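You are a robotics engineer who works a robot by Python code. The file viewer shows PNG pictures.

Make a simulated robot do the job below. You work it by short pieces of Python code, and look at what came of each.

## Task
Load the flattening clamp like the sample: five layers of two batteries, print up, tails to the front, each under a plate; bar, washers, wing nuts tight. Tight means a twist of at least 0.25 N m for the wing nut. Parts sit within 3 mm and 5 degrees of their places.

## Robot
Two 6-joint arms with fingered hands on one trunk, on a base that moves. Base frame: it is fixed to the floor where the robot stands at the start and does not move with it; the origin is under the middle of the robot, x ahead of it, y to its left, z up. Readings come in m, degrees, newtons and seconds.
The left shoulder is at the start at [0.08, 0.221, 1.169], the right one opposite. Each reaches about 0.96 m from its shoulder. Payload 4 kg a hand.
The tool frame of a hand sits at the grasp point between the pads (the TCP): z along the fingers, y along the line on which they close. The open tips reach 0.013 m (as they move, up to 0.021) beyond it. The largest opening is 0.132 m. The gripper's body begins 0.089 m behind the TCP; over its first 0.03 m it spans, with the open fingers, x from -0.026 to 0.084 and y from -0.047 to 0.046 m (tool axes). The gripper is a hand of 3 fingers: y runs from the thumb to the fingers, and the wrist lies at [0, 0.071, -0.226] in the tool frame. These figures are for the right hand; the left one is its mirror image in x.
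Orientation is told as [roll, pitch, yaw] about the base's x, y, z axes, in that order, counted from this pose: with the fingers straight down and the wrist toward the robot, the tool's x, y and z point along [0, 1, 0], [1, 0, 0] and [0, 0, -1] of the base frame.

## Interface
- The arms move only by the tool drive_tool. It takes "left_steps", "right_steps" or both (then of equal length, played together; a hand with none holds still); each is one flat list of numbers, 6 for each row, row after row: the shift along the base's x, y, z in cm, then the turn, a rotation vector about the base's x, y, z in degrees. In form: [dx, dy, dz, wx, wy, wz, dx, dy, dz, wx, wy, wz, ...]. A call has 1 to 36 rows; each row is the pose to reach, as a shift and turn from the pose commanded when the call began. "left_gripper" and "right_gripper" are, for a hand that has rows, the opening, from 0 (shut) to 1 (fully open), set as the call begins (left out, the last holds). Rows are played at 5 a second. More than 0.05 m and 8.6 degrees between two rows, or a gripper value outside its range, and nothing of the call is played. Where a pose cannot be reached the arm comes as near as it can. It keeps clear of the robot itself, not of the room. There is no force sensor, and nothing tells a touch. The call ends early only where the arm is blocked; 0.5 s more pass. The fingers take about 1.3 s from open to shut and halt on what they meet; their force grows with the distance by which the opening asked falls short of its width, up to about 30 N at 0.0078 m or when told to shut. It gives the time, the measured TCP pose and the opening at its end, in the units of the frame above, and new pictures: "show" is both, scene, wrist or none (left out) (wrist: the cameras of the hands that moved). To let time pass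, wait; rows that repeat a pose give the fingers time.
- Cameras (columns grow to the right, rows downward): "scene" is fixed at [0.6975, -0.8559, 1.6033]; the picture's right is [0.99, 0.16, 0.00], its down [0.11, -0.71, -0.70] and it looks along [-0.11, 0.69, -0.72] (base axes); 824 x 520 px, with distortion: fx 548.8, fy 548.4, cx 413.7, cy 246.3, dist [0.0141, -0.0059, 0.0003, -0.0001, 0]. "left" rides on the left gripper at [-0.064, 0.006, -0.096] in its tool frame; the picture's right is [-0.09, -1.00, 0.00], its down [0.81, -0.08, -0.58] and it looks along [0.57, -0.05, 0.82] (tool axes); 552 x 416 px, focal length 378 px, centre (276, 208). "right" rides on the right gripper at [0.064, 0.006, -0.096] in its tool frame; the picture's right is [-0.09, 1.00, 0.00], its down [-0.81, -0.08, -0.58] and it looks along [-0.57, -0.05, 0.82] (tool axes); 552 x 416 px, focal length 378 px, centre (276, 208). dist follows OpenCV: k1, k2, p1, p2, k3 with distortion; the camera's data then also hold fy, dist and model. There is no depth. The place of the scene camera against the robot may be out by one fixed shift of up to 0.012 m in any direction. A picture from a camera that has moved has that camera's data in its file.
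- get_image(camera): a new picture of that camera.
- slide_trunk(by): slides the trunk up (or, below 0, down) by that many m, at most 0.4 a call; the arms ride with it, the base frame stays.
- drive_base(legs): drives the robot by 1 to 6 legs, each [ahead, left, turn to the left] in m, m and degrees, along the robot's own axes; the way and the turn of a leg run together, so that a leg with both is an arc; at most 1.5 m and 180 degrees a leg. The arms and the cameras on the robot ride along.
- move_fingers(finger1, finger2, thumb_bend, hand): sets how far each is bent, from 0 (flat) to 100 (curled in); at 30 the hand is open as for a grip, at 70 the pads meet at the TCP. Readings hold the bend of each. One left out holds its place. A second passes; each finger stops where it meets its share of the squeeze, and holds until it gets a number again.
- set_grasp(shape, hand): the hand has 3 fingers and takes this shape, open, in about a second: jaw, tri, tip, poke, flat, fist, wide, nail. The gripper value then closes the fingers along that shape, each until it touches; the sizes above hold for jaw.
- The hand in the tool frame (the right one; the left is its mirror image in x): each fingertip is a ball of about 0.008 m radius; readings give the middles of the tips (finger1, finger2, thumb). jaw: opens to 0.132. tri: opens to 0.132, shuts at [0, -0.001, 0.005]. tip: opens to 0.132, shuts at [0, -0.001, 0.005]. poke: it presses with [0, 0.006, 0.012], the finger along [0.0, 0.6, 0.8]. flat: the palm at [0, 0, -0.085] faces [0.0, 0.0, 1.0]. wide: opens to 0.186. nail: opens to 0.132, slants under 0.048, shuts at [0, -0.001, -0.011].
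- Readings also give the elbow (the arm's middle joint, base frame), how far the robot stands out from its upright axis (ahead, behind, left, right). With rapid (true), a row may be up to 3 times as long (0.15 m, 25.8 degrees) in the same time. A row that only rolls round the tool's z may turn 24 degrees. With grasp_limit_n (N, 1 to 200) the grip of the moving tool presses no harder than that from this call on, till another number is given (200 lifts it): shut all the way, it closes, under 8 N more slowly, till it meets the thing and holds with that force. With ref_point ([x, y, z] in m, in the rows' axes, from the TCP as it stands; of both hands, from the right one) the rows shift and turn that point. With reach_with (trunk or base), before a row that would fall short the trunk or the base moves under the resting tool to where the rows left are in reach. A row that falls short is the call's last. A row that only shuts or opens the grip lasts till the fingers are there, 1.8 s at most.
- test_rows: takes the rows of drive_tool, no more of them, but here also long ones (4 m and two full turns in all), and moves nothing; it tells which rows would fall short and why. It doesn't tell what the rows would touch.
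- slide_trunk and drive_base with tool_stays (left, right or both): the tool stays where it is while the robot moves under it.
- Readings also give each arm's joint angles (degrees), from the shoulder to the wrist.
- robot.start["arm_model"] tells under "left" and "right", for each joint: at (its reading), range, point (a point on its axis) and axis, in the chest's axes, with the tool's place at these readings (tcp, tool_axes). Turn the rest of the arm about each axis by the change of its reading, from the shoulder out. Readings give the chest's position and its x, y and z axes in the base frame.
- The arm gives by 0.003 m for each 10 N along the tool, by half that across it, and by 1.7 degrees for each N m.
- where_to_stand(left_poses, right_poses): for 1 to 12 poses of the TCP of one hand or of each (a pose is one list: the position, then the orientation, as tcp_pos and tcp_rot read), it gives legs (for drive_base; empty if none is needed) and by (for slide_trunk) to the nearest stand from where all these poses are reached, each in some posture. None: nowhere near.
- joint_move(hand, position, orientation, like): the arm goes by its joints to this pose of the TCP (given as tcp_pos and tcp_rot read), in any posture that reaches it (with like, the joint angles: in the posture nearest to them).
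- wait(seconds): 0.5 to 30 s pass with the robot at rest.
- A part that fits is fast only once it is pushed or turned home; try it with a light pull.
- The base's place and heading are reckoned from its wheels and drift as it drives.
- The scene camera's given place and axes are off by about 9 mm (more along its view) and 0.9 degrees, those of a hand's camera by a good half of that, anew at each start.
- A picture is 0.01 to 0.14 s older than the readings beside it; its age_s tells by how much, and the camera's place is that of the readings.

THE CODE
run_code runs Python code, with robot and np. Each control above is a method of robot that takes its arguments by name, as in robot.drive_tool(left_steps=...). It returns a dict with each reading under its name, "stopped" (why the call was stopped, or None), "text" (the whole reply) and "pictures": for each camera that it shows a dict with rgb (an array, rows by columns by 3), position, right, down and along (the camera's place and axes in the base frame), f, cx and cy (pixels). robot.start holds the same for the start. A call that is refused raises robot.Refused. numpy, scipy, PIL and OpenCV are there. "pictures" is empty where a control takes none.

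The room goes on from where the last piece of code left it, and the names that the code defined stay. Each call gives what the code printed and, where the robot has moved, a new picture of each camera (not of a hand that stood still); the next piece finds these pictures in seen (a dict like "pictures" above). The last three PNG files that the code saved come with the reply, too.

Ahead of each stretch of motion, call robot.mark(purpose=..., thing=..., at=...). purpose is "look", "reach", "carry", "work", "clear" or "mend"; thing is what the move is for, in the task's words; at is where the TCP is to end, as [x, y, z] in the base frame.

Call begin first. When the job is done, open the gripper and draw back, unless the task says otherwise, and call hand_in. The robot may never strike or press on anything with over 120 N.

Request:
begin()

```text
The code runs in /workdir/runs/start0.
t: 0.0
left_tcp_pos: [0.5352, 0.6878, 0.8949]
left_tcp_rot: [48.1, -35.8, -16.5]
left_grip_width: 0.1318
left_shape: jaw
left_bend: [30.0, 30.0, 30.0]
left_fingertips: [[-0.0121, 0.074, 0.0045], [0.0123, 0.0742, 0.005], [0.0, -0.0746, 0.0046]]
left_joint angles: [40.0, 28.4, 0.0, 104.1, -31.2, -105.8, -41.7]
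left_elbow: [0.2421, 0.3564, 0.8563]
right_tcp_pos: [0.2761, -0.1959, 1.2363]
right_tcp_rot: [-0.1, 0.1, 0.1]
right_grip_width: 0.1318
right_shape: jaw
right_bend: [30.0, 30.0, 30.0]
right_fingertips: [[0.0125, 0.0743, 0.0057], [-0.0115, 0.0742, 0.0047], [0.0004, -0.0756, 0.0044]]
right_joint angles: [-5.1, 79.3, 0.0, 126.0, -3.6, 114.8, 2.4]
right_elbow: [0.4568, -0.1872, 1.1378]
trunk travel left (down, up): [-0.422, 0.418]
robot x, y, heading: [0.0041, 0.0005, 0.1]
stands out: [0.611, 0.29, 0.722, 0.297]
chest position: [0.004, 0.002, 1.1688]
chest axes: [[1.0, 0.0, -0.0028], [0.0, 1.0, -0.001], [0.0028, 0.001, 1.0]]
at 0 s; pictures: scene, right, left
```

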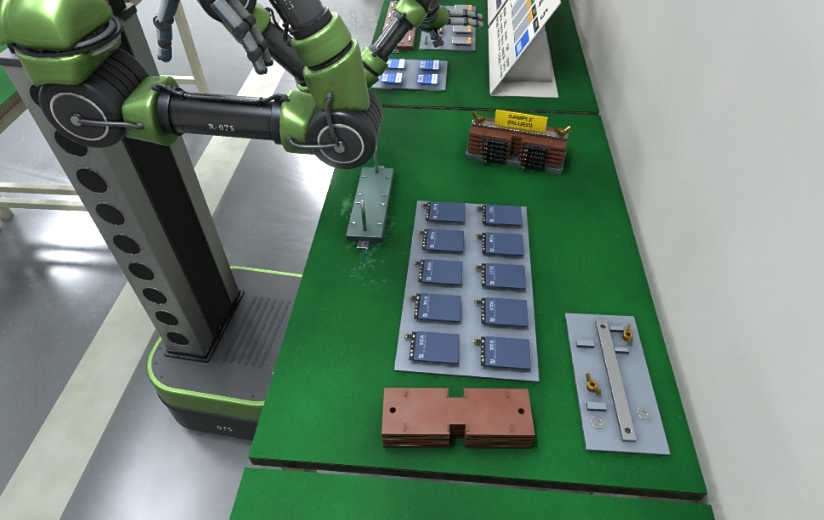

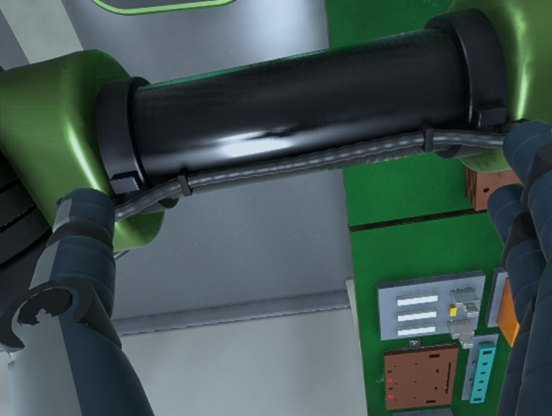

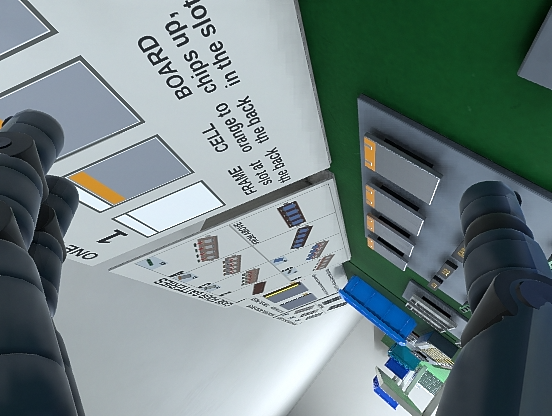

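```python
import numpy as np, cv2, json
from PIL import Image
S=robot.start
print(S.keys())
for k,v in S.items():
    if k not in('pictures','text'): print(k,v)
for c,p in S['pictures'].items():
    print(c,{k:(v if k!='rgb' else v.shape) for k,v in p.items()})
im=S['pictures']['scene']['rgb']
def crop(im,x0,y0,x1,y1,s,name):
    c=cv2.resize(np.ascontiguousarray(im[y0:y1,x0:x1]),None,fx=s,fy=s,interpolation=cv2.INTER_CUBIC)
    Image.fromarray(c).save(name)
crop(im,330,90,590,270,4,'a.png')
crop(im,370,190,560,460,4,'b.png')
crop(im,550,300,690,470,6,'c.png')
```

```text
dict_keys(['stopped', 'text', 't', 'left_tcp_pos', 'left_tcp_rot', 'left_grip_width', 'left_shape', 'left_bend', 'left_fingertips', 'left_joint angles', 'left_elbow', 'right_tcp_pos', 'right_tcp_rot', 'right_grip_width', 'right_shape', 'right_bend', 'right_fingertips', 'right_joint angles', 'right_elbow', 'trunk travel left (down, up)', 'robot x, y, heading', 'stands out', 'chest position', 'chest axes', 'pictures', 'arm_model'])
stopped None
t 0.0
left_tcp_pos [0.5352, 0.6878, 0.8949]
left_tcp_rot [48.1, -35.8, -16.5]
left_grip_width 0.1318
left_shape jaw
left_bend [30.0, 30.0, 30.0]
left_fingertips [[-0.0121, 0.074, 0.0045], [0.0123, 0.0742, 0.005], [0.0, -0.0746, 0.0046]]
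left_joint angles [40.0, 28.4, 0.0, 104.1, -31.2, -105.8, -41.7]
left_elbow [0.2421, 0.3564, 0.8563]
right_tcp_pos [0.2761, -0.1959, 1.2363]
right_tcp_rot [-0.1, 0.1, 0.1]
right_grip_width 0.1318
right_shape jaw
right_bend [30.0, 30.0, 30.0]
right_fingertips [[0.0125, 0.0743, 0.0057], [-0.0115, 0.0742, 0.0047], [0.0004, -0.0756, 0.0044]]
right_joint angles [-5.1, 79.3, 0.0, 126.0, -3.6, 114.8, 2.4]
right_elbow [0.4568, -0.1872, 1.1378]
trunk travel left (down, up) [-0.422, 0.418]
robot x, y, heading [0.0041, 0.0005, 0.1]
stands out [0.611, 0.29, 0.722, 0.297]
chest position [0.004, 0.002, 1.1688]
chest axes [[1.0, 0.0, -0.0028], [0.0, 1.0, -0.001], [0.0028, 0.001, 1.0]]
arm_model {'left': {'at': [40.03, 28.44, 0.0, 104.11, -31.24, -105.8, -41.72], 'range': [[-107.0, 107.0], [-66.0, 124.0], [0.0, 0.0], [2.0, 147.0], [-164.0, 164.0], [-115.0, 115.0], [-172.0, 172.0]], 'point': [[0.0765, 0.2195, 0.1042], [0.0767, 0.2196, 0.0006], [0.118, 0.2542, -0.0982], [0.2399, 0.3562, -0.3105], [0.3212, 0.4246, -0.2642], [0.4519, 0.5346, -0.1064], [0.4487, 0.5774, -0.1617]], 'axis': [[-0.0028, -0.001, 1.0], [0.6431, -0.7657, 0.001], [0.0, 0.0, 0.0], [0.6431, -0.7657, 0.001], [-0.5622, -0.4731, -0.6783], [0.8195, -0.4287, -0.3803], [0.0464, -0.6118, 0.7897]], 'slides': [False, False, False, False, False, False, False], 'tcp': [0.5301, 0.6873, -0.2691], 'tool_axes': [[-0.2316, 0.7624, 0.6043], [0.7742, -0.2317, 0.589], [0.5891, 0.6042, -0.5366]]}, 'right': {'at': [-5.13, 79.27, 0.0, 126.01, -3.65, 114.8, 2.4], 'range': [[-107.0, 107.0], [-66.0, 124.0], [0.0, 0.0], [2.0, 147.0], [-164.0, 164.0], [-115.0, 115.0], [-172.0, 172.0]], 'point': [[0.0765, -0.2221, 0.1037], [0.0767, -0.222, 0.0001], [0.1869, -0.2121, -0.0205], [0.4508, -0.1884, -0.0313], [0.4381, -0.1896, 0.0838], [0.3386, -0.1987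, 0.2938], [0.2938, -0.1987, 0.24]], 'axis': [[0.0028, 0.001, -1.0], [0.0895, -0.996, -0.0008], [0.0, 0.0, 0.0], [0.0895, -0.996, -0.0008], [-0.4279, -0.0391, 0.903], [0.0321, -0.9991, -0.0281], [-0.6405, 0.0011, -0.7679]], 'slides': [False, False, False, False, False, False, False], 'tcp': [0.2686, -0.1984, 0.068], 'tool_axes': [[0.0001, 1.0, 0.0013], [1.0, -0.0001, 0.0029], [0.0029, 0.0013, -1.0]]}}
scene {'position': array([ 0.6975, -0.8559,  1.6033]), 'right': array([0.9875, 0.1575, 0.    ]), 'down': array([ 0.1129, -0.7078, -0.6973]), 'along': array([-0.1098,  0.6886, -0.7168]), 'f': 548.8, 'cx': 413.7, 'cy': 246.3, 'fy': 548.4, 'dist': array([ 0.0141, -0.0059,  0.0003, -0.0001,  0.    ]), 'model': 'radial', 'age_s': 0.087, 'rgb': (520, 824, 3)}
right {'position': array([ 0.2814, -0.1323,  1.3322]), 'right': array([ 0.9957, -0.0933, -0.0013]), 'down': array([-0.0755, -0.8138,  0.5762]), 'along': array([-0.0549, -0.5736, -0.8173]), 'f': 378.1, 'cx': 276.0, 'cy': 208.0, 'age_s': 0.044, 'rgb': (416, 552, 3)}
left {'position': array([0.4969, 0.58  , 0.9141]), 'right': array([-0.7527,  0.1604, -0.6386]), 'down': array([-0.5813,  0.2935,  0.7589]), 'along': array([ 0.3091,  0.9425, -0.1277]), 'f': 378.1, 'cx': 276.0, 'cy': 208.0, 'age_s': 0.022, 'rgb': (416, 552, 3)}
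at 0 s; pictures: a.png, b.png, c.png
```

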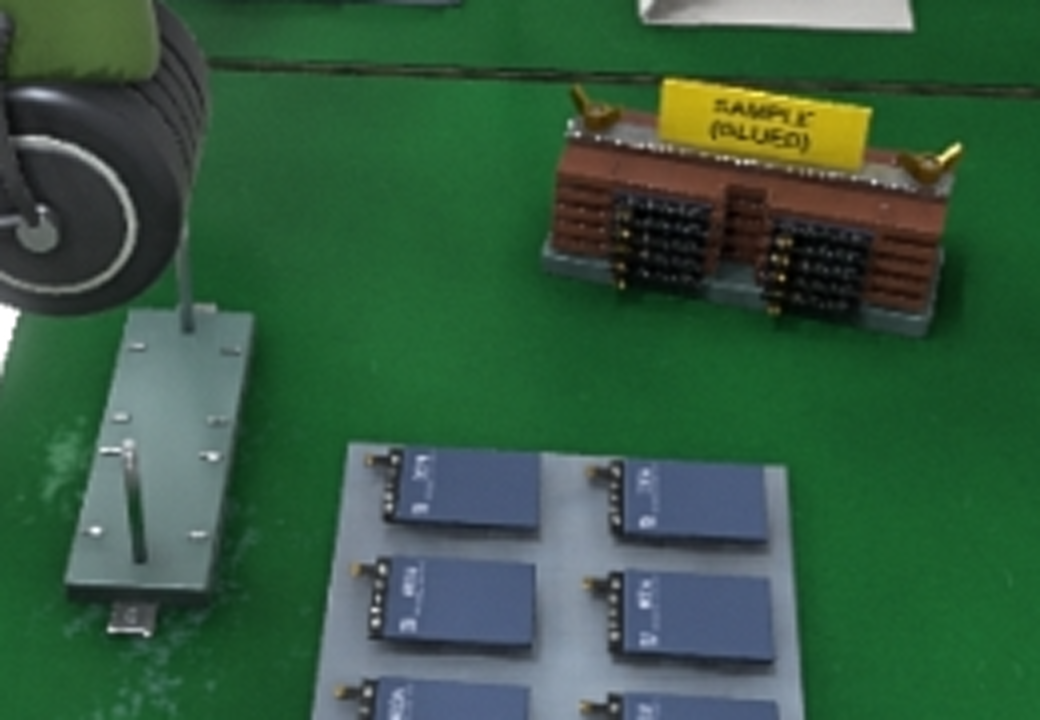

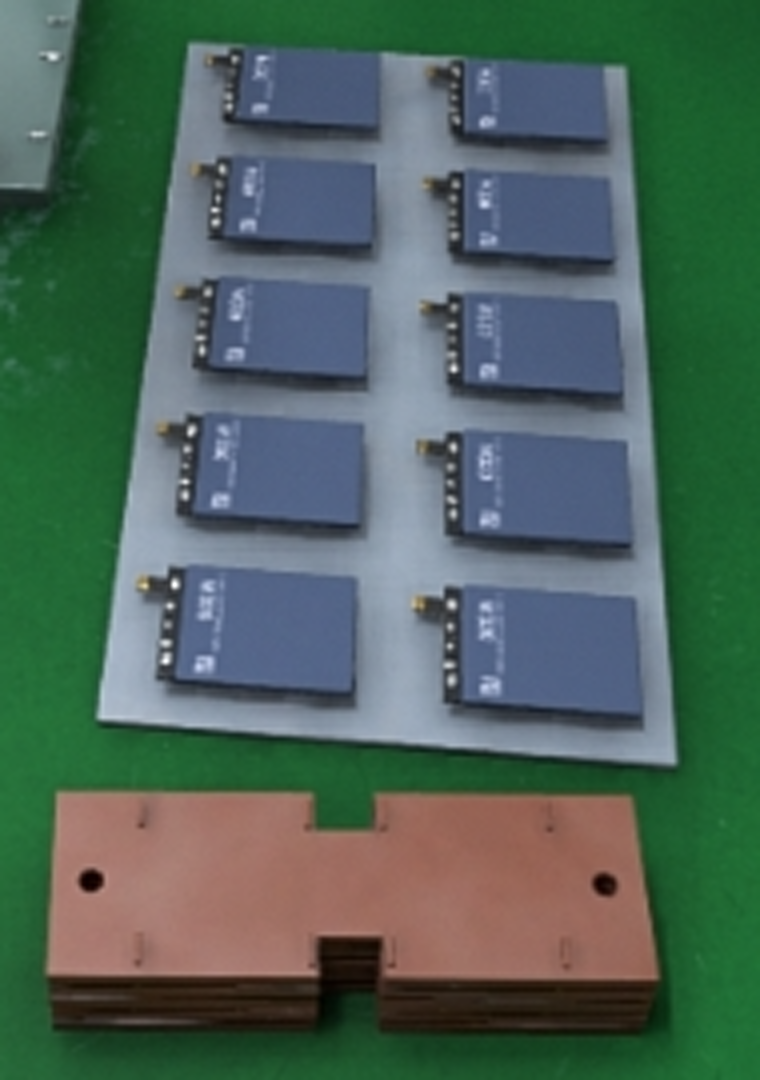

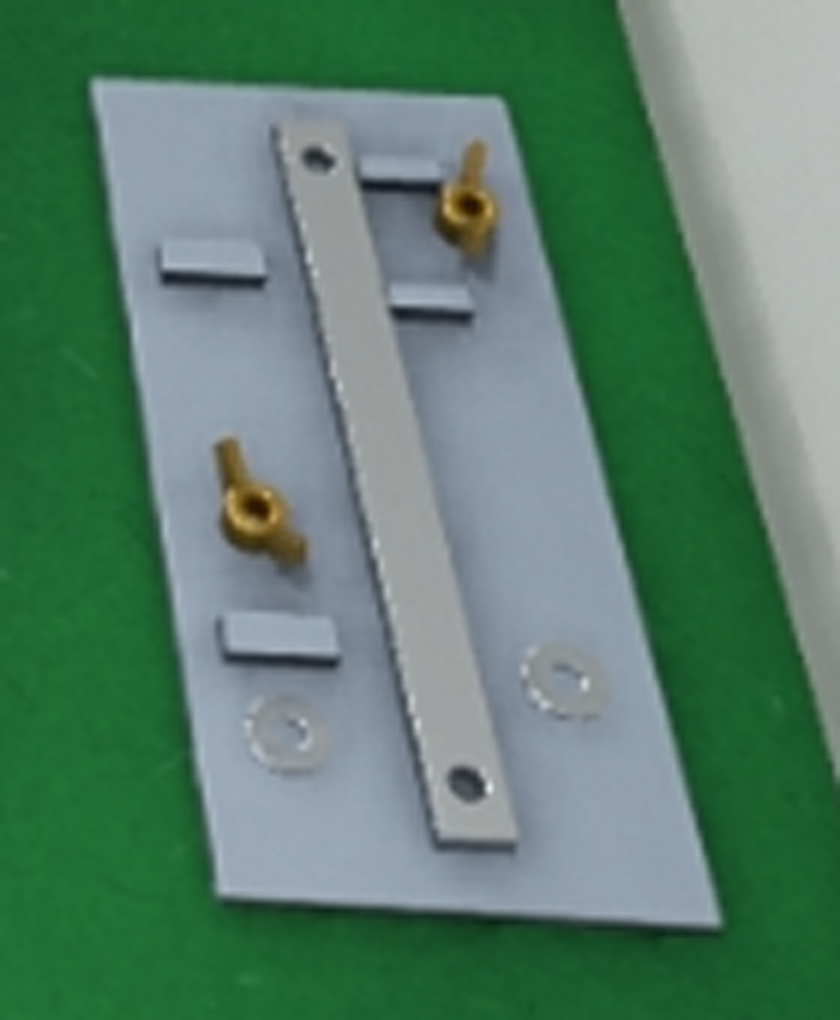

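```python
from scipy.spatial.transform import Rotation as Rot
def camR(p): return np.array([p['right'],p['down'],p['along']],float)
def ray(p,u,v):
    fy=p.get('fy',p['f'])
    if p.get('dist') is not None:
        K=np.array([[p['f'],0,p['cx']],[0,fy,p['cy']],[0,0,1]])
        x,y=cv2.undistortPoints(np.array([[[u,v]]],float),K,np.array(p['dist'],float))[0,0]
    else: x,y=(u-p['cx'])/p['f'],(v-p['cy'])/fy
    d=camR(p).T@np.array([x,y,1.]); return np.array(p['position'],float),d/np.linalg.norm(d)
def onz(p,u,v,z):
    o,d=ray(p,u,v); return o+d*(z-o[2])/d[2]
def proj(p,P):
    P=np.atleast_2d(np.array(P,float)); q=(P-p['position'])@camR(p).T
    x,y=q[:,0]/q[:,2],q[:,1]/q[:,2]
    if p.get('dist') is not None:
        k1,k2,p1,p2,k3=p['dist']; r2=x*x+y*y; f=1+k1*r2+k2*r2*r2+k3*r2**3
        x,y=x*f+2*p1*x*y+p2*(r2+2*x*x), y*f+p1*(r2+2*y*y)+2*p2*x*y
    return np.c_[p['f']*x+p['cx'],p.get('fy',p['f'])*y+p['cy']]
def tri(obs):
    A=np.zeros((3,3));b=np.zeros(3)
    for p,u,v in obs:
        o,d=ray(p,u,v);M=np.eye(3)-np.outer(d,d);A+=M;b+=M@o
    X=np.linalg.solve(A,b)
    return X,[np.round(proj(p,X)[0]-[u,v],1) for p,u,v in obs]
np.set_printoptions(precision=4,suppress=True,linewidth=160)
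sc0=S['pictures']['scene'];r0=S['pictures']['right'];l0=S['pictures']['left']
crop(r0['rgb'],330,140,552,416,4,'a.png')
crop(l0['rgb'],280,60,552,330,4,'b.png')
crop(im,360,0,610,120,4,'c.png')
print(tri([(sc0,250,458),(r0,349,227)]))
```

```text
(array([ 0.3863, -0.5569,  0.7922]), [array([-10.8,   1.9]), array([ 7.6, -4.2])])
at 0 s; pictures: a.png, b.png, c.png
```

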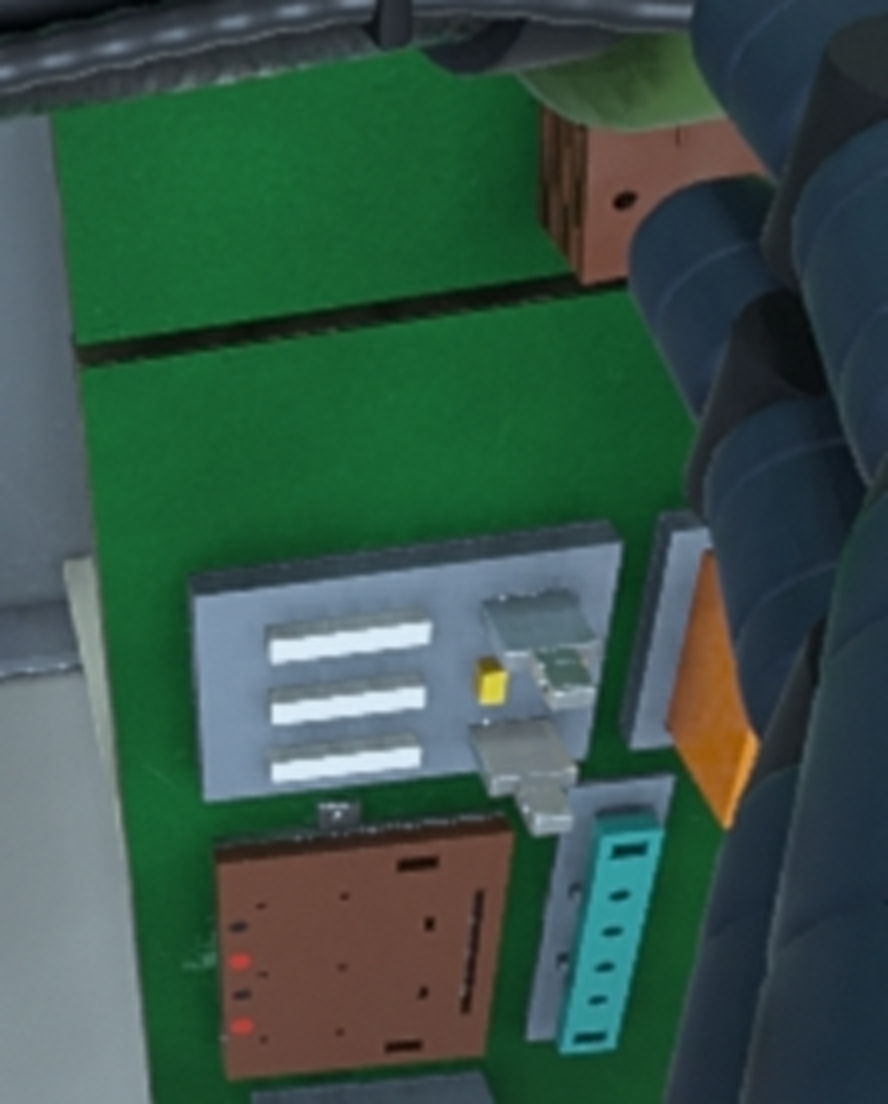

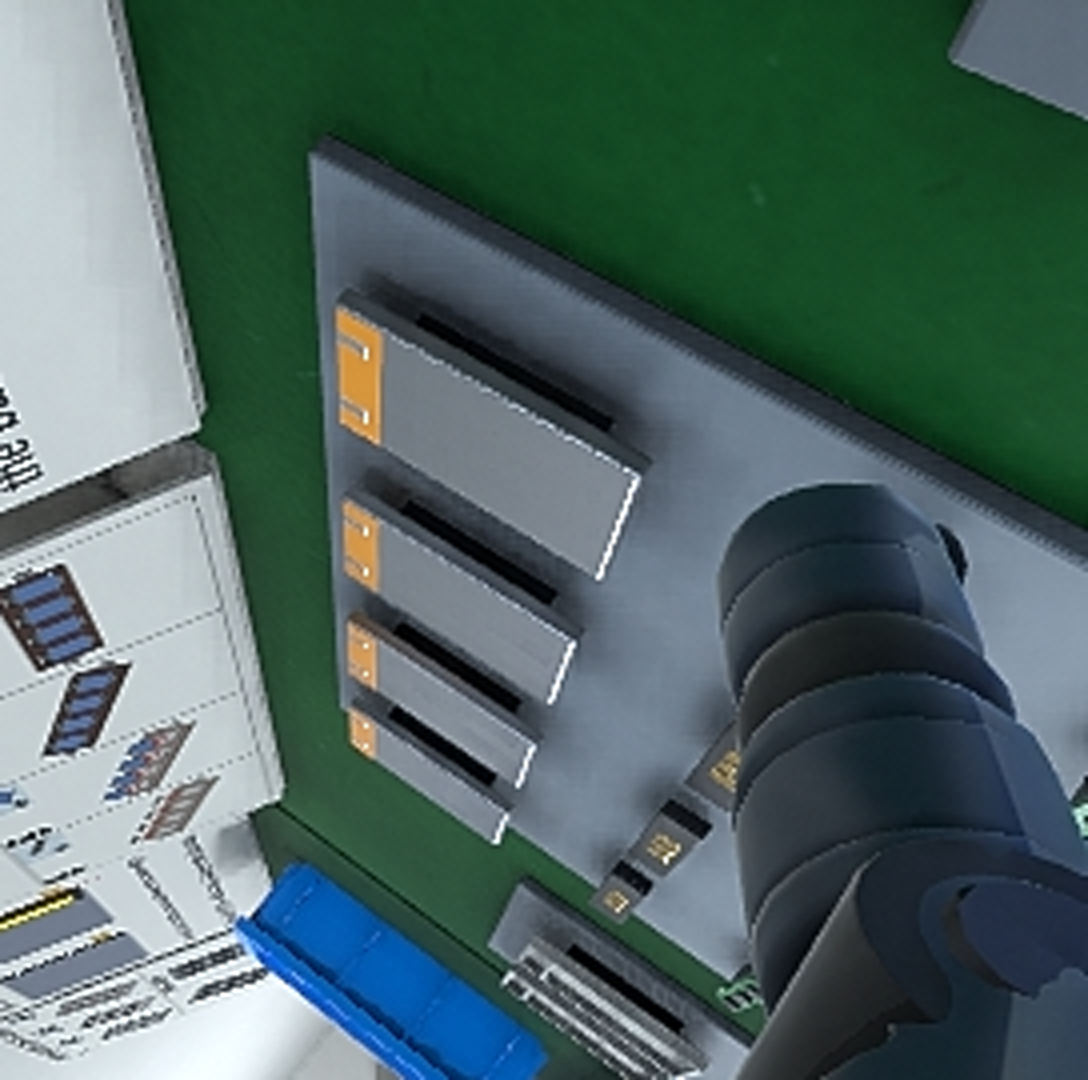

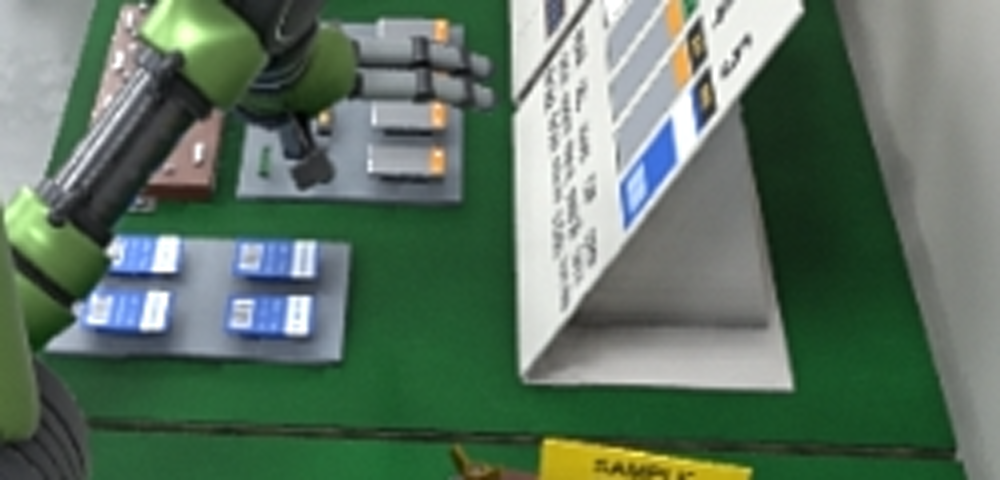

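```python
print(tri([(sc0,392.4,409.6),(r0,486,189.6)]))
print(tri([(sc0,475.3,49.3),(l0,357.8,98.4)]))
print(tri([(sc0,471.5,44.0),(l0,363.8,136.4)]))
for z in (0.76,0.79):
  print(z)
  for n,(u,v,dz) in dict(tc1=(250,458,0),tc2=(706,493,0),tc3=(597,113,0),base1=(346.5,235,.012),base2=(382.5,237,.012),base3=(393.5,168,.012),base4=(362.5,167.5,.012),stud1=(364.8,230,.012),stud2=(376.8,172.5,.012),ph1=(392.4,409.6,.04),ph2=(521,411,.04),b1=(435,347,.012),b2=(505,353,.012),b9=(446,212,.012),b10=(503,215,.012),barh1=(602.6,326,.01),barh2=(627.5,430.5,.01),n1=(592,384.5,.015),n2=(627.6,334,.015),w1=(597.6,422,.005),w2=(644,413,.005),s1=(466,157,0),s2=(562,173,0)).items():
    print(n,onz(sc0,u,v,z+dz))
```

```text
(array([ 0.5903, -0.4714,  0.8342]), [array([-8.8,  3.9]), array([ 9.8, -3.8])])
(array([0.6227, 0.9369, 0.7259]), [array([-0.4,  1.7]), array([-3.4,  4.3])])
(array([0.6064, 0.993 , 0.7247]), [array([ 0. , -0.5]), array([ 0.8, -1.3])])
0.76
tc1 [ 0.3894 -0.5396  0.76  ]
tc2 [ 1.0777 -0.4825  0.76  ]
tc3 [0.9932 0.5498 0.76  ]
base1 [ 0.4217 -0.0465  0.772 ]
base2 [ 0.4996 -0.0403  0.772 ]
base3 [0.479  0.1998 0.772 ]
base4 [0.4035 0.1897 0.772 ]
stud1 [ 0.4573 -0.0252  0.772 ]
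stud2 [0.4421 0.1759 0.772 ]
ph1 [ 0.598  -0.4456  0.8   ]
ph2 [ 0.7988 -0.4158  0.8   ]
b1 [ 0.6475 -0.3001  0.772 ]
b2 [ 0.7719 -0.2929  0.772 ]
b9 [0.625  0.0605 0.772 ]
b10 [0.752  0.0707 0.772 ]
barh1 [ 0.948  -0.2038  0.77  ]
barh2 [ 0.9706 -0.4061  0.77  ]
n1 [ 0.9191 -0.3343  0.775 ]
n2 [ 0.9898 -0.2187  0.775 ]
w1 [ 0.9261 -0.3962  0.765 ]
w2 [ 1.0023 -0.368   0.765 ]
s1 [0.6498 0.2887 0.76  ]
s2 [0.8891 0.2605 0.76  ]
0.79
tc1 [ 0.4003 -0.5508  0.79  ]
tc2 [ 1.0642 -0.4958  0.79  ]
tc3 [0.9826 0.4998 0.79  ]
base1 [ 0.4317 -0.0757  0.802 ]
base2 [ 0.5067 -0.0697  0.802 ]
base3 [0.4869 0.1617 0.802 ]
base4 [0.4141 0.152  0.802 ]
stud1 [ 0.466  -0.0551  0.802 ]
stud2 [0.4514 0.1387 0.802 ]
ph1 [ 0.6017 -0.4609  0.83  ]
ph2 [ 0.795  -0.4323  0.83  ]
b1 [ 0.6493 -0.3201  0.802 ]
b2 [ 0.7692 -0.3132  0.802 ]
b9 [0.6276 0.0275 0.802 ]
b10 [0.75   0.0372 0.802 ]
barh1 [ 0.939  -0.2273  0.8   ]
barh2 [ 0.9608 -0.4223  0.8   ]
n1 [ 0.9111 -0.3532  0.805 ]
n2 [ 0.9792 -0.2418  0.805 ]
w1 [ 0.918  -0.4127  0.795 ]
w2 [ 0.9914 -0.3854  0.795 ]
s1 [0.6515 0.248  0.79  ]
s2 [0.8823 0.2208 0.79  ]
at 0 s; pictures: none, as the robot has not moved
```

```python
from scipy.optimize import least_squares
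AM=S['arm_model']
R0=np.array([[0,1,0],[1,0,0],[0,0,-1]],float).T  # columns: tool axes at zero orientation
def rpy2R(r): return Rot.from_euler('xyz',r,degrees=True).as_matrix()@R0
def R2rpy(R): return Rot.from_matrix(R@R0.T).as_euler('xyz',degrees=True)
print(rpy2R(S['left_tcp_rot']).T, AM['left']['tool_axes'])
def fk(h,q,full=False):
    m=AM[h]; R=np.eye(3); t=np.zeros(3); pts=[]
    for i in range(7):
        pts.append(R@np.array(m['point'][i])+t)
        if i==2: continue
        a=np.array(m['axis'][i]);a=a/np.linalg.norm(a); p=np.array(m['point'][i])
        Ri=Rot.from_rotvec(a*np.radians(q[i]-m['at'][i])).as_matrix()
        t=t+R@(p-Ri@p); R=R@Ri
    P=R@np.array(m['tcp'])+t; RR=R@np.array(m['tool_axes']).T
    return (P,RR,np.array(pts)) if full else (P,RR)
IDX=[0,1,3,4,5,6]
def ik(h,P,R,q0,chest):
    cp,cR=chest; Pc=cR.T@(np.array(P)-cp); Rc=cR.T@R
    q=np.array(q0,float); m=AM[h]
    for it in range(60):
        Rr=np.eye(3); t=np.zeros(3); ax=[];pp=[]
        for i in IDX:
            a=np.array(m['axis'][i]);a=a/np.linalg.norm(a); p=np.array(m['point'][i])
            ax.append(Rr@a);pp.append(Rr@p+t)
            Ri=cv2.Rodrigues(a*np.radians(q[i]-m['at'][i]))[0]
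            t=t+Rr@(p-Ri@p); Rr=Rr@Ri
        Pn=Rr@np.array(m['tcp'])+t; Rn=Rr@np.array(m['tool_axes']).T
        e=np.r_[Pc-Pn,0.3*Rot.from_matrix(Rc@Rn.T).as_rotvec()]
        if np.linalg.norm(e)<2e-4: break
        J=np.array([np.r_[np.cross(a,Pn-p),0.3*a] for a,p in zip(ax,pp)]).T
        dq=J.T@np.linalg.solve(J@J.T+1e-5*np.eye(6),e)
        s=min(1,0.35/np.abs(dq).max())
        q[IDX]+=np.degrees(dq*s)
    return q,np.linalg.norm(e)
def margin(h,q):
    r=np.array(AM[h]['range']); return min(min(q[i]-r[i,0],r[i,1]-q[i]) for i in IDX)
def chest_at(x,y,hd,z=1.1688): return (np.array([x,y,z]),Rot.from_euler('z',hd,degrees=True).as_matrix())
def ikall(h,P,R,chest):
    out=[]
    for q0 in ([0,40,0,80,0,60,0],[0,40,0,80,90,60,90],[0,40,0,80,-90,60,-90],[0,40,0,80,0,-60,0],[0,40,0,80,90,-60,90],[0,40,0,80,-90,-60,-90]):
        q,e=ik(h,P,R,q0,chest)
        q=(q+180)%360-180
        if e<1e-3 and q[3]>0 and not any(np.abs(q-o).max()<2 for o in out): out.append(q)
    return out
np.set_printoptions(precision=3,suppress=True,linewidth=160)
for ch in (chest_at(0.18,0,0),):
  for nm,P in dict(clamp=[0.45,0.07,0.79],batt=[0.77,-0.29,0.78],plate=[0.7,-0.43,0.8],w2=[1.0,-0.37,0.77]).items():
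    for yaw in (0,90,135,180,225,270):
        print(nm,yaw,[(np.round(q[IDX]).tolist(),round(margin('right',q))) for q in ikall('right',P,rpy2R([0,0,yaw]),ch)])
print(onz(sc0,168,358,0.25),onz(sc0,210,362,0.25),onz(sc0,243,293,0.25),onz(sc0,148,375,0.25),onz(sc0,230,268,0.25),onz(sc0,258,408,0.25))
crop(im,0,0,420,460,2.4,'a.png')
```

```text
[[-0.2278  0.764   0.6037]
 [ 0.7777 -0.2304  0.585 ]
 [ 0.586   0.6027 -0.5417]] [[-0.2316, 0.7624, 0.6043], [0.7742, -0.2317, 0.589], [0.5891, 0.6042, -0.5366]]
clamp 0 [([-48.0, 12.0, 121.0, -119.0, 147.0, -84.0], -32), ([-48.0, 12.0, 121.0, 61.0, -147.0, 96.0], -32)]
clamp 90 [([-62.0, 14.0, 117.0, 123.0, 159.0, 102.0], -44), ([-62.0, 14.0, 117.0, -57.0, -159.0, -78.0], -44)]
clamp 135 [([-67.0, 9.0, 125.0, 123.0, 135.0, 70.0], -20), ([-67.0, 9.0, 125.0, -57.0, -135.0, -110.0], -20)]
clamp 180 [([-67.0, 2.0, 134.0, 140.0, 112.0, 44.0], 3), ([-67.0, 2.0, 134.0, -40.0, -112.0, -136.0], 3)]
clamp 225 [([-59.0, -3.0, 140.0, 171.0, 98.0, 10.0], -7), ([-59.0, -3.0, 140.0, -9.0, -98.0, -170.0], 2)]
clamp 270 [([-49.0, -1.0, 138.0, -154.0, 103.0, -28.0], 9), ([-49.0, -1.0, 138.0, 26.0, -103.0, 152.0], 9)]
batt 0 [([7.0, 38.0, 77.0, -10.0, -154.0, -14.0], -39), ([7.0, 38.0, 77.0, 170.0, 154.0, 166.0], -39)]
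batt 90 [([-0.0, 27.0, 96.0, 135.0, 115.0, 68.0], 0), ([-0.0, 27.0, 96.0, -45.0, -115.0, -112.0], 0)]
batt 135 [([2.0, 20.0, 106.0, 154.0, 95.0, 33.0], 10), ([2.0, 20.0, 106.0, -26.0, -95.0, -147.0], 20)]
batt 180 [([9.0, 18.0, 109.0, -174.0, 88.0, -7.0], -10), ([9.0, 18.0, 110.0, 6.0, -88.0, 173.0], -1)]
batt 225 [([14.0, 22.0, 103.0, -146.0, 100.0, -45.0], 15), ([14.0, 22.0, 103.0, 34.0, -100.0, 135.0], 15)]
batt 270 [([15.0, 30.0, 91.0, -133.0, 123.0, -79.0], -8), ([15.0, 30.0, 91.0, 47.0, -123.0, 101.0], -8)]
plate 0 [([22.0, 34.0, 87.0, 145.0, 155.0, 130.0], -40), ([22.0, 34.0, 87.0, -35.0, -155.0, -50.0], -40)]
plate 90 [([17.0, 22.0, 108.0, 139.0, 110.0, 51.0], 5), ([17.0, 22.0, 108.0, -41.0, -110.0, -129.0], 5)]
plate 135 [([22.0, 17.0, 116.0, 165.0, 95.0, 17.0], -1), ([22.0, 17.0, 116.0, -15.0, -95.0, -163.0], 9)]
plate 180 [([29.0, 17.0, 115.0, -162.0, 96.0, -21.0], 2), ([29.0, 17.0, 115.0, 18.0, -96.0, 159.0], 13)]
plate 225 [([33.0, 23.0, 106.0, -137.0, 113.0, -55.0], 2), ([33.0, 23.0, 106.0, 43.0, -113.0, 125.0], 2)]
plate 270 [([32.0, 30.0, 95.0, -129.0, 136.0, -88.0], -21), ([32.0, 30.0, 95.0, 51.0, -136.0, 92.0], -21)]
w2 0 []
w2 90 []
w2 135 [([8.0, 71.0, 11.0, 150.0, 52.0, 49.0], 9), ([8.0, 71.0, 11.0, -30.0, -52.0, -131.0], 9), ([8.0, 70.0, 13.0, -29.0, -53.0, -132.0], 11)]
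w2 180 [([12.0, 60.0, 32.0, -170.0, 54.0, -15.0], -6), ([12.0, 60.0, 32.0, 10.0, -54.0, 165.0], 7)]
w2 225 []
w2 270 []
[-0.134 -0.107  0.25 ] [-0.01  -0.101  0.25 ] [-0.012  0.155  0.25 ] [-0.163 -0.168  0.25 ] [-0.094  0.25   0.25 ] [ 0.175 -0.216  0.25 ]
at 0 s; pictures: a.png
```

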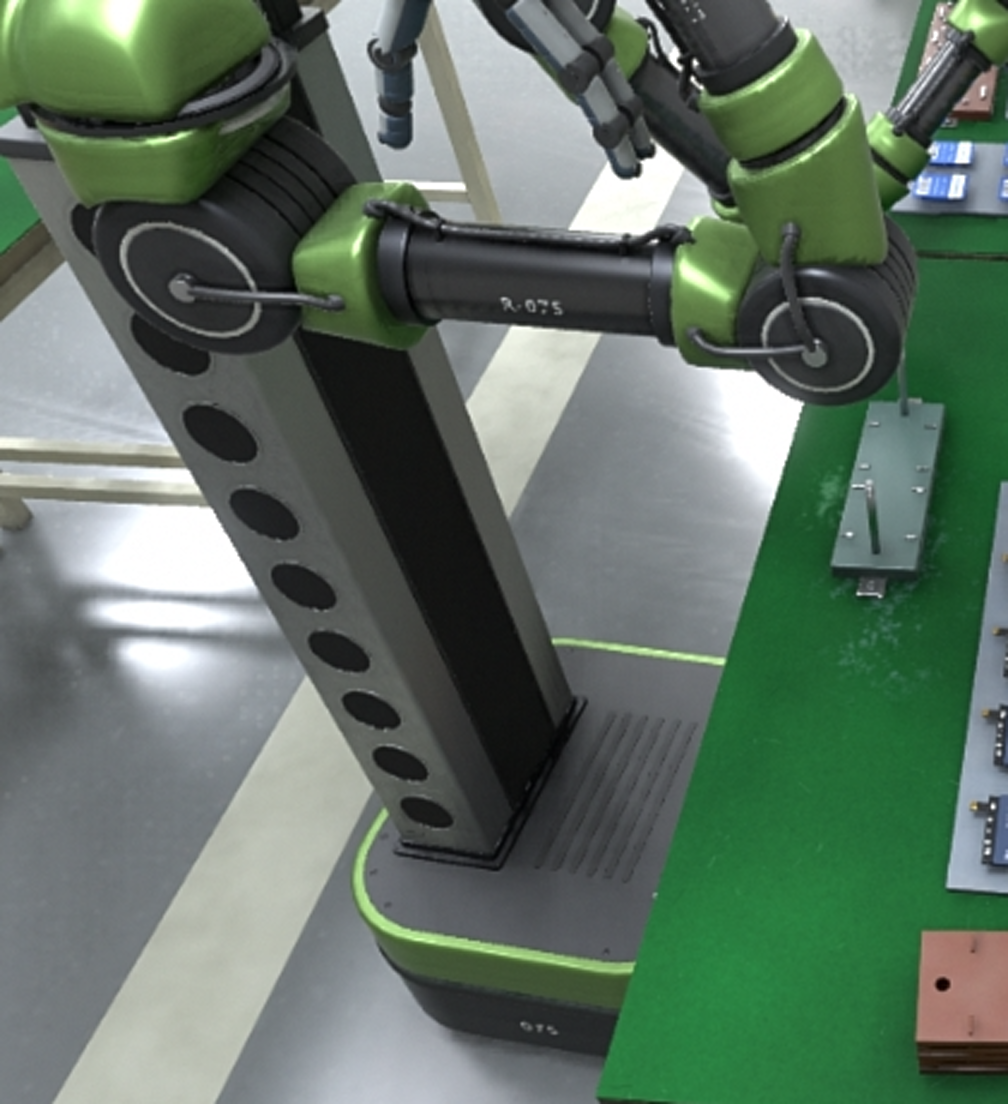

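```python
def build(h):
    m=AM[h]; q=np.array(m['at'],float)
    pt=np.array(m['point']);ax=np.array(m['axis'],float)
    # wrist centre: closest point of axes 5,6,7
    A=np.zeros((3,3));b=np.zeros(3)
    for i in (4,5,6):
        d=ax[i]/np.linalg.norm(ax[i]);M=np.eye(3)-np.outer(d,d);A+=M;b+=M@pt[i]
    W=np.linalg.solve(A,b); T=np.array(m['tool_axes'])
    n=ax[1]; sh=pt[1]
    def pl(v): return v-n*(v@n)
    print(h,'wrist tool',T@(W-m['tcp']),'flange axis tool',T@ax[6],'lat',(W-sh)@n,'L1',np.linalg.norm(pl(pt[3]-sh)),'L2',np.linalg.norm(pl(W-pt[3])), 'fore',np.degrees(np.arccos(abs(ax[4]@pl(W-pt[3]))/np.linalg.norm(pl(W-pt[3])))))
build('left');build('right')
def quick(P,yaw,bx,by,hd,cz,h='right'):
    R=rpy2R([0,0,yaw]); W=np.array(P)+R@np.array([0,0.071,-0.226]); fa=R@np.array([0,-0.6405,0.768])
    c,s=np.cos(np.radians(hd)),np.sin(np.radians(hd)); sy=-0.222 if h=='right' else 0.22
    sh=np.array([bx+0.0767*c-sy*s,by+0.0767*s+sy*c,cz])
    d=W-sh; r=np.hypot(d[0],d[1]); D=np.linalg.norm(d); L1,L2=0.377,0.345
    if D>L1+L2-0.004: return -99,0,0,0
    el=np.degrees(np.arccos((D*D-L1*L1-L2*L2)/(2*L1*L2)))
    a=np.arctan2(d[2],r)+np.arccos((D*D+L2*L2-L1*L1)/(2*D*L2))
    f=np.array([d[0]/r*np.cos(a),d[1]/r*np.cos(a),np.sin(a)])
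    j6=np.degrees(np.arccos(f@fa))
    ez=W[2]-L2*np.sin(a)
    return min(115-j6,140-el,el-10),j6,el,ez
Z=0.765
sets=dict(
 bat270=[([0.45,y,Z+z],274) for y in(0.03,0.115) for z in (0.02,0.13)]+[([x,y,Z+z],273) for x in (0.64,0.77) for y in(-0.3,0.06) for z in(0.01,0.12)],
 bat180=[([0.45,y,Z+z],184) for y in(0.03,0.115) for z in (0.02,0.13)]+[([x,y,Z+z],183) for x in (0.64,0.77) for y in(-0.3,0.06) for z in(0.01,0.12)],
 bat90=[([0.45,y,Z+z],94) for y in(0.03,0.115) for z in (0.02,0.13)]+[([x,y,Z+z],93) for x in (0.64,0.77) for y in(-0.3,0.06) for z in(0.01,0.12)],
 plate=[([0.45,0.07,Z+z],184) for z in (0.02,0.13)]+[([0.7,-0.43,Z+z],98) for z in(0.01,0.12)],
 hw=[([0.96,-0.3,Z+.01],186),([1.0,-0.37,Z+.01],170),([0.99,-0.22,Z+.01],185)],
 nut=[([0.45,y,Z+0.1],yw) for y in(-0.03,0.175) for yw in (200,250)])
for b in [(0,0,0),(0.2,0,0),(0.22,0.1,0),(0.22,0.2,0),(0.22,0.3,0),(0.28,0,0),(0.28,-0.15,0),(0.28,0.15,0),(0.15,0,30),(0.15,-0.1,30)]:
    print(b)
    for n,ps in sets.items():
        print('  ',n,[ (round(cz,2),int(min(quick(P,y,*b,cz)[0] for P,y in ps))) for cz in np.arange(1.07,1.58,0.07)])
```

```text
4(1.28), -8), (np.float64(1.35), 1), (np.float64(1.42), 12), (np.float64(1.49), 8), (np.float64(1.56), -99)]
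   hw [(np.float64(1.07), -99), (np.float64(1.14), -99), (np.float64(1.21), -99), (np.float64(1.28), -99), (np.float64(1.35), -99), (np.float64(1.42), -99), (np.float64(1.49), -99), (np.float64(1.56), -99)]
   nut [(np.float64(1.07), -39), (np.float64(1.14), -24), (np.float64(1.21), -16), (np.float64(1.28), -6), (np.float64(1.35), 4), (np.float64(1.42), 16), (np.float64(1.49), 27), (np.float64(1.56), 36)]
(0.22, 0.3, 0)
   bat270 [(np.float64(1.07), -40), (np.float64(1.14), -37), (np.float64(1.21), -35), (np.float64(1.28), -28), (np.float64(1.35), -99), (np.float64(1.42), -99), (np.float64(1.49), -99), (np.float64(1.56), -99)]
   bat180 [(np.float64(1.07), -53), (np.float64(1.14), -26), (np.float64(1.21), -20), (np.float64(1.28), -11), (np.float64(1.35), 0), (np.float64(1.42), 10), (np.float64(1.49), -99), (np.float64(1.56), -99)]
   bat90 [(np.float64(1.07), -32), (np.float64(1.14), -29), (np.float64(1.21), -30), (np.float64(1.28), -22), (np.float64(1.35), -10), (np.float64(1.42), 0), (np.float64(1.49), -99), (np.float64(1.56), -99)]
   plate [(np.float64(1.07), -55), (np.float64(1.14), -27), (np.float64(1.21), -21), (np.float64(1.28), -11), (np.float64(1.35), 0), (np.float64(1.42), -99), (np.float64(1.49), -99), (np.float64(1.56), -99)]
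   hw [(np.float64(1.07), -99), (np.float64(1.14), -99), (np.float64(1.21), -99), (np.float64(1.28), -99), (np.float64(1.35), -99), (np.float64(1.42), -99), (np.float64(1.49), -99), (np.float64(1.56), -99)]
   nut [(np.float64(1.07), -41), (np.float64(1.14), -32), (np.float64(1.21), -29), (np.float64(1.28), -19), (np.float64(1.35), -9), (np.float64(1.42), 0), (np.float64(1.49), 10), (np.float64(1.56), 19)]
(0.28, 0, 0)
   bat270 [(np.float64(1.07), -30), (np.float64(1.14), -31), (np.float64(1.21), -27), (np.float64(1.28), -20), (np.float64(1.35), -12), (np.float64(1.42), -2), (np.float64(1.49), 6), (np.float64(1.56), -99)]
   bat180 [(np.float64(1.07), -24), (np.float64(1.14), -19), (np.float64(1.21), -10), (np.float64(1.28), 1), (np.float64(1.35), 10), (np.float64(1.42), 19), (np.float64(1.49), 29), (np.float64(1.56), 8)]
   bat90 [(np.float64(1.07), -54), (np.float64(1.14), -53), (np.float64(1.21), -53), (np.float64(1.28), -46), (np.float64(1.35), -35), (np.float64(1.42), -24), (np.float64(1.49), -99), (np.float64(1.56), -99)]
   plate [(np.float64(1.07), -23), (np.float64(1.14), -17), (np.float64(1.21), -9), (np.float64(1.28), 0), (np.float64(1.35), 10), (np.float64(1.42), 20), (np.float64(1.49), 29), (np.float64(1.56), 35)]
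   hw [(np.float64(1.07), 27), (np.float64(1.14), 36), (np.float64(1.21), 46), (np.float64(1.28), 40), (np.float64(1.35), 26), (np.float64(1.42), -99), (np.float64(1.49), -99), (np.float64(1.56), -99)]
   nut [(np.float64(1.07), -34), (np.float64(1.14), -16), (np.float64(1.21), -10), (np.float64(1.28), -1), (np.float64(1.35), 8), (np.float64(1.42), 19), (np.float64(1.49), 31), (np.float64(1.56), 45)]
(0.28, -0.15, 0)
   bat270 [(np.float64(1.07), -24), (np.float64(1.14), -20), (np.float64(1.21), -13), (np.float64(1.28), -4), (np.float64(1.35), 5), (np.float64(1.42), 14), (np.float64(1.49), -99), (np.float64(1.56), -99)]
   bat180 [(np.float64(1.07), -25), (np.float64(1.14), -12), (np.float64(1.21), -5), (np.float64(1.28), 2), (np.float64(1.35), 11), (np.float64(1.42), 20), (np.float64(1.49), -99), (np.float64(1.56), -99)]
   bat90 [(np.float64(1.07), -55), (np.float64(1.14), -55), (np.float64(1.21), -50), (np.float64(1.28), -41), (np.float64(1.35), -99), (np.float64(1.42), -99), (np.float64(1.49), -99), (np.float64(1.56), -99)]
   plate [(np.float64(1.07), -21), (np.float64(1.14), -15), (np.float64(1.21), -7), (np.float64(1.28), 1), (np.float64(1.35), 10), (np.float64(1.42), 20), (np.float64(1.49), 29), (np.float64(1.56), 17)]
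   hw [(np.float64(1.07), 28), (np.float64(1.14), 37), (np.float64(1.21), 47), (np.float64(1.28), 43), (np.float64(1.35), 30), (np.float64(1.42), 4), (np.float64(1.49), -99), (np.float64(1.56), -99)]
   nut [(np.float64(1.07), -15), (np.float64(1.14), -7), (np.float64(1.21), 3), (np.float64(1.28), 14), (np.float64(1.35), 24), (np.float64(1.42), 33), (np.float64(1.49), 38), (np.float64(1.56), 16)]
(0.28, 0.15, 0)
   bat270 [(np.float64(1.07), -39), (np.float64(1.14), -40), (np.float64(1.21), -36), (np.float64(1.28), -30), (np.float64(1.35), -22), (np.float64(1.42), -12), (np.float64(1.49), -2), (np.float64(1.56), -99)]
   bat180 [(np.float64(1.07), -26), (np.float64(1.14), -25), (np.float64(1.21), -19), (np.float64(1.28), -10), (np.float64(1.35), 0), (np.float64(1.42), 11), (np.float64(1.49), 23), (np.float64(1.56), 21)]
   bat90 [(np.float64(1.07), -48), (np.float64(1.14), -49), (np.float64(1.21), -50), (np.float64(1.28), -45), (np.float64(1.35), -34), (np.float64(1.42), -22), (np.float64(1.49), -11), (np.float64(1.56), -99)]
   plate [(np.float64(1.07), -25), (np.float64(1.14), -23), (np.float64(1.21), -14), (np.float64(1.28), -6), (np.float64(1.35), 3), (np.float64(1.42), 14), (np.float64(1.49), 26), (np.float64(1.56), 9)]
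   hw [(np.float64(1.07), 29), (np.float64(1.14), 37), (np.float64(1.21), 32), (np.float64(1.28), 19), (np.float64(1.35), -99), (np.float64(1.42), -99), (np.float64(1.49), -99), (np.float64(1.56), -99)]
   nut [(np.float64(1.07), -36), (np.float64(1.14), -32), (np.float64(1.21), -21), (np.float64(1.28), -9), (np.float64(1.35), 2), (np.float64(1.42), 14), (np.float64(1.49), 27), (np.float64(1.56), 41)]
(0.15, 0, 30)
   bat270 [(np.float64(1.07), -34), (np.float64(1.14), -33), (np.float64(1.21), -30), (np.float64(1.28), -24), (np.float64(1.35), -15), (np.float64(1.42), -6), (np.float64(1.49), 2), (np.float64(1.56), -99)]
   bat180 [(np.float64(1.07), -27), (np.float64(1.14), -20), (np.float64(1.21), -7), (np.float64(1.28), 0), (np.float64(1.35), 8), (np.float64(1.42), 18), (np.float64(1.49), 29), (np.float64(1.56), 16)]
   bat90 [(np.float64(1.07), -50), (np.float64(1.14), -47), (np.float64(1.21), -50), (np.float64(1.28), -43), (np.float64(1.35), -34), (np.float64(1.42), -23), (np.float64(1.49), -12), (np.float64(1.56), -99)]
   plate [(np.float64(1.07), -25), (np.float64(1.14), -18), (np.float64(1.21), -7), (np.float64(1.28), 4), (np.float64(1.35), 12), (np.float64(1.42), 22), (np.float64(1.49), 33), (np.float64(1.56), 20)]
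   hw [(np.float64(1.07), 31), (np.float64(1.14), 40), (np.float64(1.21), 33), (np.float64(1.28), 21), (np.float64(1.35), -99), (np.float64(1.42), -99), (np.float64(1.49), -99), (np.float64(1.56), -99)]
   nut [(np.float64(1.07), -36), (np.float64(1.14), -20), (np.float64(1.21), -14), (np.float64(1.28), -4), (np.float64(1.35), 5), (np.float64(1.42), 17), (np.float64(1.49), 29), (np.float64(1.56), 43)]
(0.15, -0.1, 30)
   bat270 [(np.float64(1.07), -28), (np.float64(1.14), -27), (np.float64(1.21), -23), (np.float64(1.28), -16), (np.float64(1.35), -7), (np.float64(1.42), 1), (np.float64(1.49), 10), (np.float64(1.56), -99)]
   bat180 [(np.float64(1.07), -22), (np.float64(1.14), -16), (np.float64(1.21), -6), (np.float64(1.28), 3), (np.float64(1.35), 13), (np.float64(1.42), 22), (np.float64(1.49), 25), (np.float64(1.56), -99)]
   bat90 [(np.float64(1.07), -51), (np.float64(1.14), -52), (np.float64(1.21), -50), (np.float64(1.28), -43), (np.float64(1.35), -34), (np.float64(1.42), -99), (np.float64(1.49), -99), (np.float64(1.56), -99)]
   plate [(np.float64(1.07), -20), (np.float64(1.14), -14), (np.float64(1.21), -5), (np.float64(1.28), 3), (np.float64(1.35), 13), (np.float64(1.42), 23), (np.float64(1.49), 32), (np.float64(1.56), 31)]
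   hw [(np.float64(1.07), 31), (np.float64(1.14), 39), (np.float64(1.21), 43), (np.float64(1.28), 32), (np.float64(1.35), 15), (np.float64(1.42), -99), (np.float64(1.49), -99), (np.float64(1.56), -99)]
   nut [(np.float64(1.07), -26), (np.float64(1.14), -9), (np.float64(1.21), -4), (np.float64(1.28), 2), (np.float64(1.35), 12), (np.float64(1.42), 22), (np.float64(1.49), 34), (np.float64(1.56), 48)]
at 0 s; pictures: none, as the robot has not moved
```

```python
print('edge',onz(sc0,335,170,0.76),onz(sc0,300,290,0.76),onz(sc0,250,458,0.76))
print('basefront',onz(r0,232,0,0.28),onz(r0,215,7,0.28),onz(r0,130,14,0.28),onz(r0,92,0,0.28))
print('sign',onz(sc0,490.5,95,0.76),onz(sc0,558,97,0.76),[onz(sc0,561,3,z) for z in(0.95,1.0,1.05)])
def segd(a,b,c,d):
    t=np.linspace(0,1,8)[:,None]; P=a+(b-a)*t; Q=c+(d-c)*t
    return np.linalg.norm(P[:,None]-Q[None],axis=2).min()
def caps(h,q,ch):
    P,R,pts=fk(h,q,True); f=lambda v:ch[0]+ch[1]@v
    W=P+R@np.array([0,.071,-.226]); sx=1 if h=='right' else -1
    return [(f(pts[1]),f(pts[3]),.065),(f(pts[3]),f(W),.055),(f(W),f(P+R@[0,0,-.11]),.055),(f(P+R@[0,0,-.11]),f(P),.06),(f(P+R@[0,0,-.11]),f(P+R@[sx*.07,0,-.1]),.03)]
CH=chest_at(0.25,-0.04,5,1.47)
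rp=[]
for P,yw in [([.45,.115,.78],274),([.45,.115,.9],274),([.45,.07,.78],364),([.45,.07,.9],364),([.64,.06,.78],273),([.77,.06,.88],273),([.44,.175,.88],300),([.44,.175,.88],360),([.44,.175,.88],60),([.44,.175,.88],120),([.64,-.3,.88],273),([.7,-.43,.9],278)]:
    q,e=ik('right',P,rpy2R([0,0,yw]),[-30,20,80,80,40,-90,100],CH); rp.append(caps('right',q,CH)); print(P,yw,np.round(q[IDX]),round(e,4))
rng=np.random.default_rng(0);res=[]
tgt=np.array([.45,.08,.81])
import time;t0=time.time()
while time.time()-t0<25:
    q=np.array([rng.uniform(20,100),rng.uniform(10,80),0,rng.uniform(20,120),rng.uniform(-150,150),rng.uniform(-105,105),rng.uniform(-160,160)])
    P,R=fk('left',q);P=CH[0]+CH[1]@P;R=CH[1]@R
    C=P+R@[-.064,.006,-.096];al=R@[.57,-.05,.82];d=tgt-C;D=np.linalg.norm(d)
    if d@al/D<0.93 or P[2]<0.93 or D>0.6: continue
    cl=caps('left',q,CH)
    c=min(segd(a,b,c_,d_)-r-r2 for a,b,r in cl for rr in rp for c_,d_,r2 in rr)
    if c>0.03: res.append((D,c,q,P,R2rpy(R),C))
res.sort(key=lambda r:r[0])
for r in res[:8]: print(round(r[0],2),round(r[1],2),np.round(r[2]),r[3],np.round(r[4]),r[5])
```

```text
edge [0.334 0.184 0.76 ] [ 0.364 -0.201  0.76 ] [ 0.389 -0.54   0.76 ]
basefront [ 0.161 -0.239  0.28 ] [ 0.117 -0.25   0.28 ] [-0.098 -0.246  0.28 ] [-0.181 -0.207  0.28 ]
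sign [0.693 0.6   0.76 ] [0.887 0.619 0.76 ] [array([0.865, 0.814, 0.95 ]), array([0.852, 0.686, 1.   ]), array([0.839, 0.559, 1.05 ])]
[0.45, 0.115, 0.78] 274 [-65.  -8.  90.  21. -46. 146.] 0.0
[0.45, 0.115, 0.9] 274 [-65. -10. 111.  17. -65. 154.] 0.0
[0.45, 0.07, 0.78] 364 [ -57.    0.   81.   34. -103.   59.] 0.0
[0.45, 0.07, 0.9] 364 [ -57.   -1.  103.   39. -119.   72.] 0.0
[0.64, 0.06, 0.78] 273 [-34.   2.  79.  37. -60. 114.] 0.0
[0.77, 0.06, 0.88] 273 [-25.  17.  76.  36. -76. 113.] 0.0001
[0.44, 0.175, 0.88] 300 [-66.   1.  97.  31. -72. 128.] 0.0
[0.44, 0.175, 0.88] 360 [ -64.   12.   83.   39. -107.   77.] 0.0
[0.44, 0.175, 0.88] 60 [ -70.   20.   72.   13. -130.   20.] 0.0002
[0.44, 0.175, 0.88] 120 [ -78.   18.   75.  -27. -124.  314.] 0.0
[0.64, -0.3, 0.88] 273 [  26.  -10.  108.   39. -112.   76.] 0.0001
[0.7, -0.43, 0.9] 278 [  39.    9.   91.   35. -124.   61.] 0.0
0.56 0.05 [  36.   41.    0.   39. -135.  105.  -36.] [0.714 0.409 0.967] [ 53. -18. 155.] [0.759 0.514 0.976]
0.57 0.1 [ 21.  52.   0.  20.  29. -90. 140.] [0.782 0.357 0.943] [ 39. -29. 149.] [0.849 0.445 0.976]
at 0 s; pictures: none, as the robot has not moved
```

```python
build('right')
# analytic IK, family B (J6<0), right arm, via zero pose
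def zero_geo(h):
    P,R,pts=fk(h,[0,0,0,0,0,0,0],True); W=P+R@np.array([0,.0712,-.2262]); return P,R,pts,W
P_,R_,pts_,W_=zero_geo('right');print(P_,R_.T,pts_,W_,sep='\n')
```

```text
right wrist tool [-0.     0.071 -0.226] flange axis tool [ 0.    -0.643  0.766] lat 3.429346053342043e-05 L1 0.3769160759111838 L2 0.344044629764284 fore 6.322765611744936
[ 0.17  -0.221 -0.935]
[[-0.     1.     0.001]
 [ 0.764 -0.001  0.645]
 [ 0.645  0.001 -0.764]]
[[ 0.076 -0.222  0.104]
 [ 0.077 -0.222  0.   ]
 [ 0.077 -0.222 -0.112]
 [ 0.116 -0.222 -0.375]
 [ 0.078 -0.221 -0.484]
 [ 0.079 -0.221 -0.717]
 [ 0.079 -0.221 -0.787]]
[ 0.079 -0.221 -0.716]
at 0 s; pictures: none, as the robot has not moved
```

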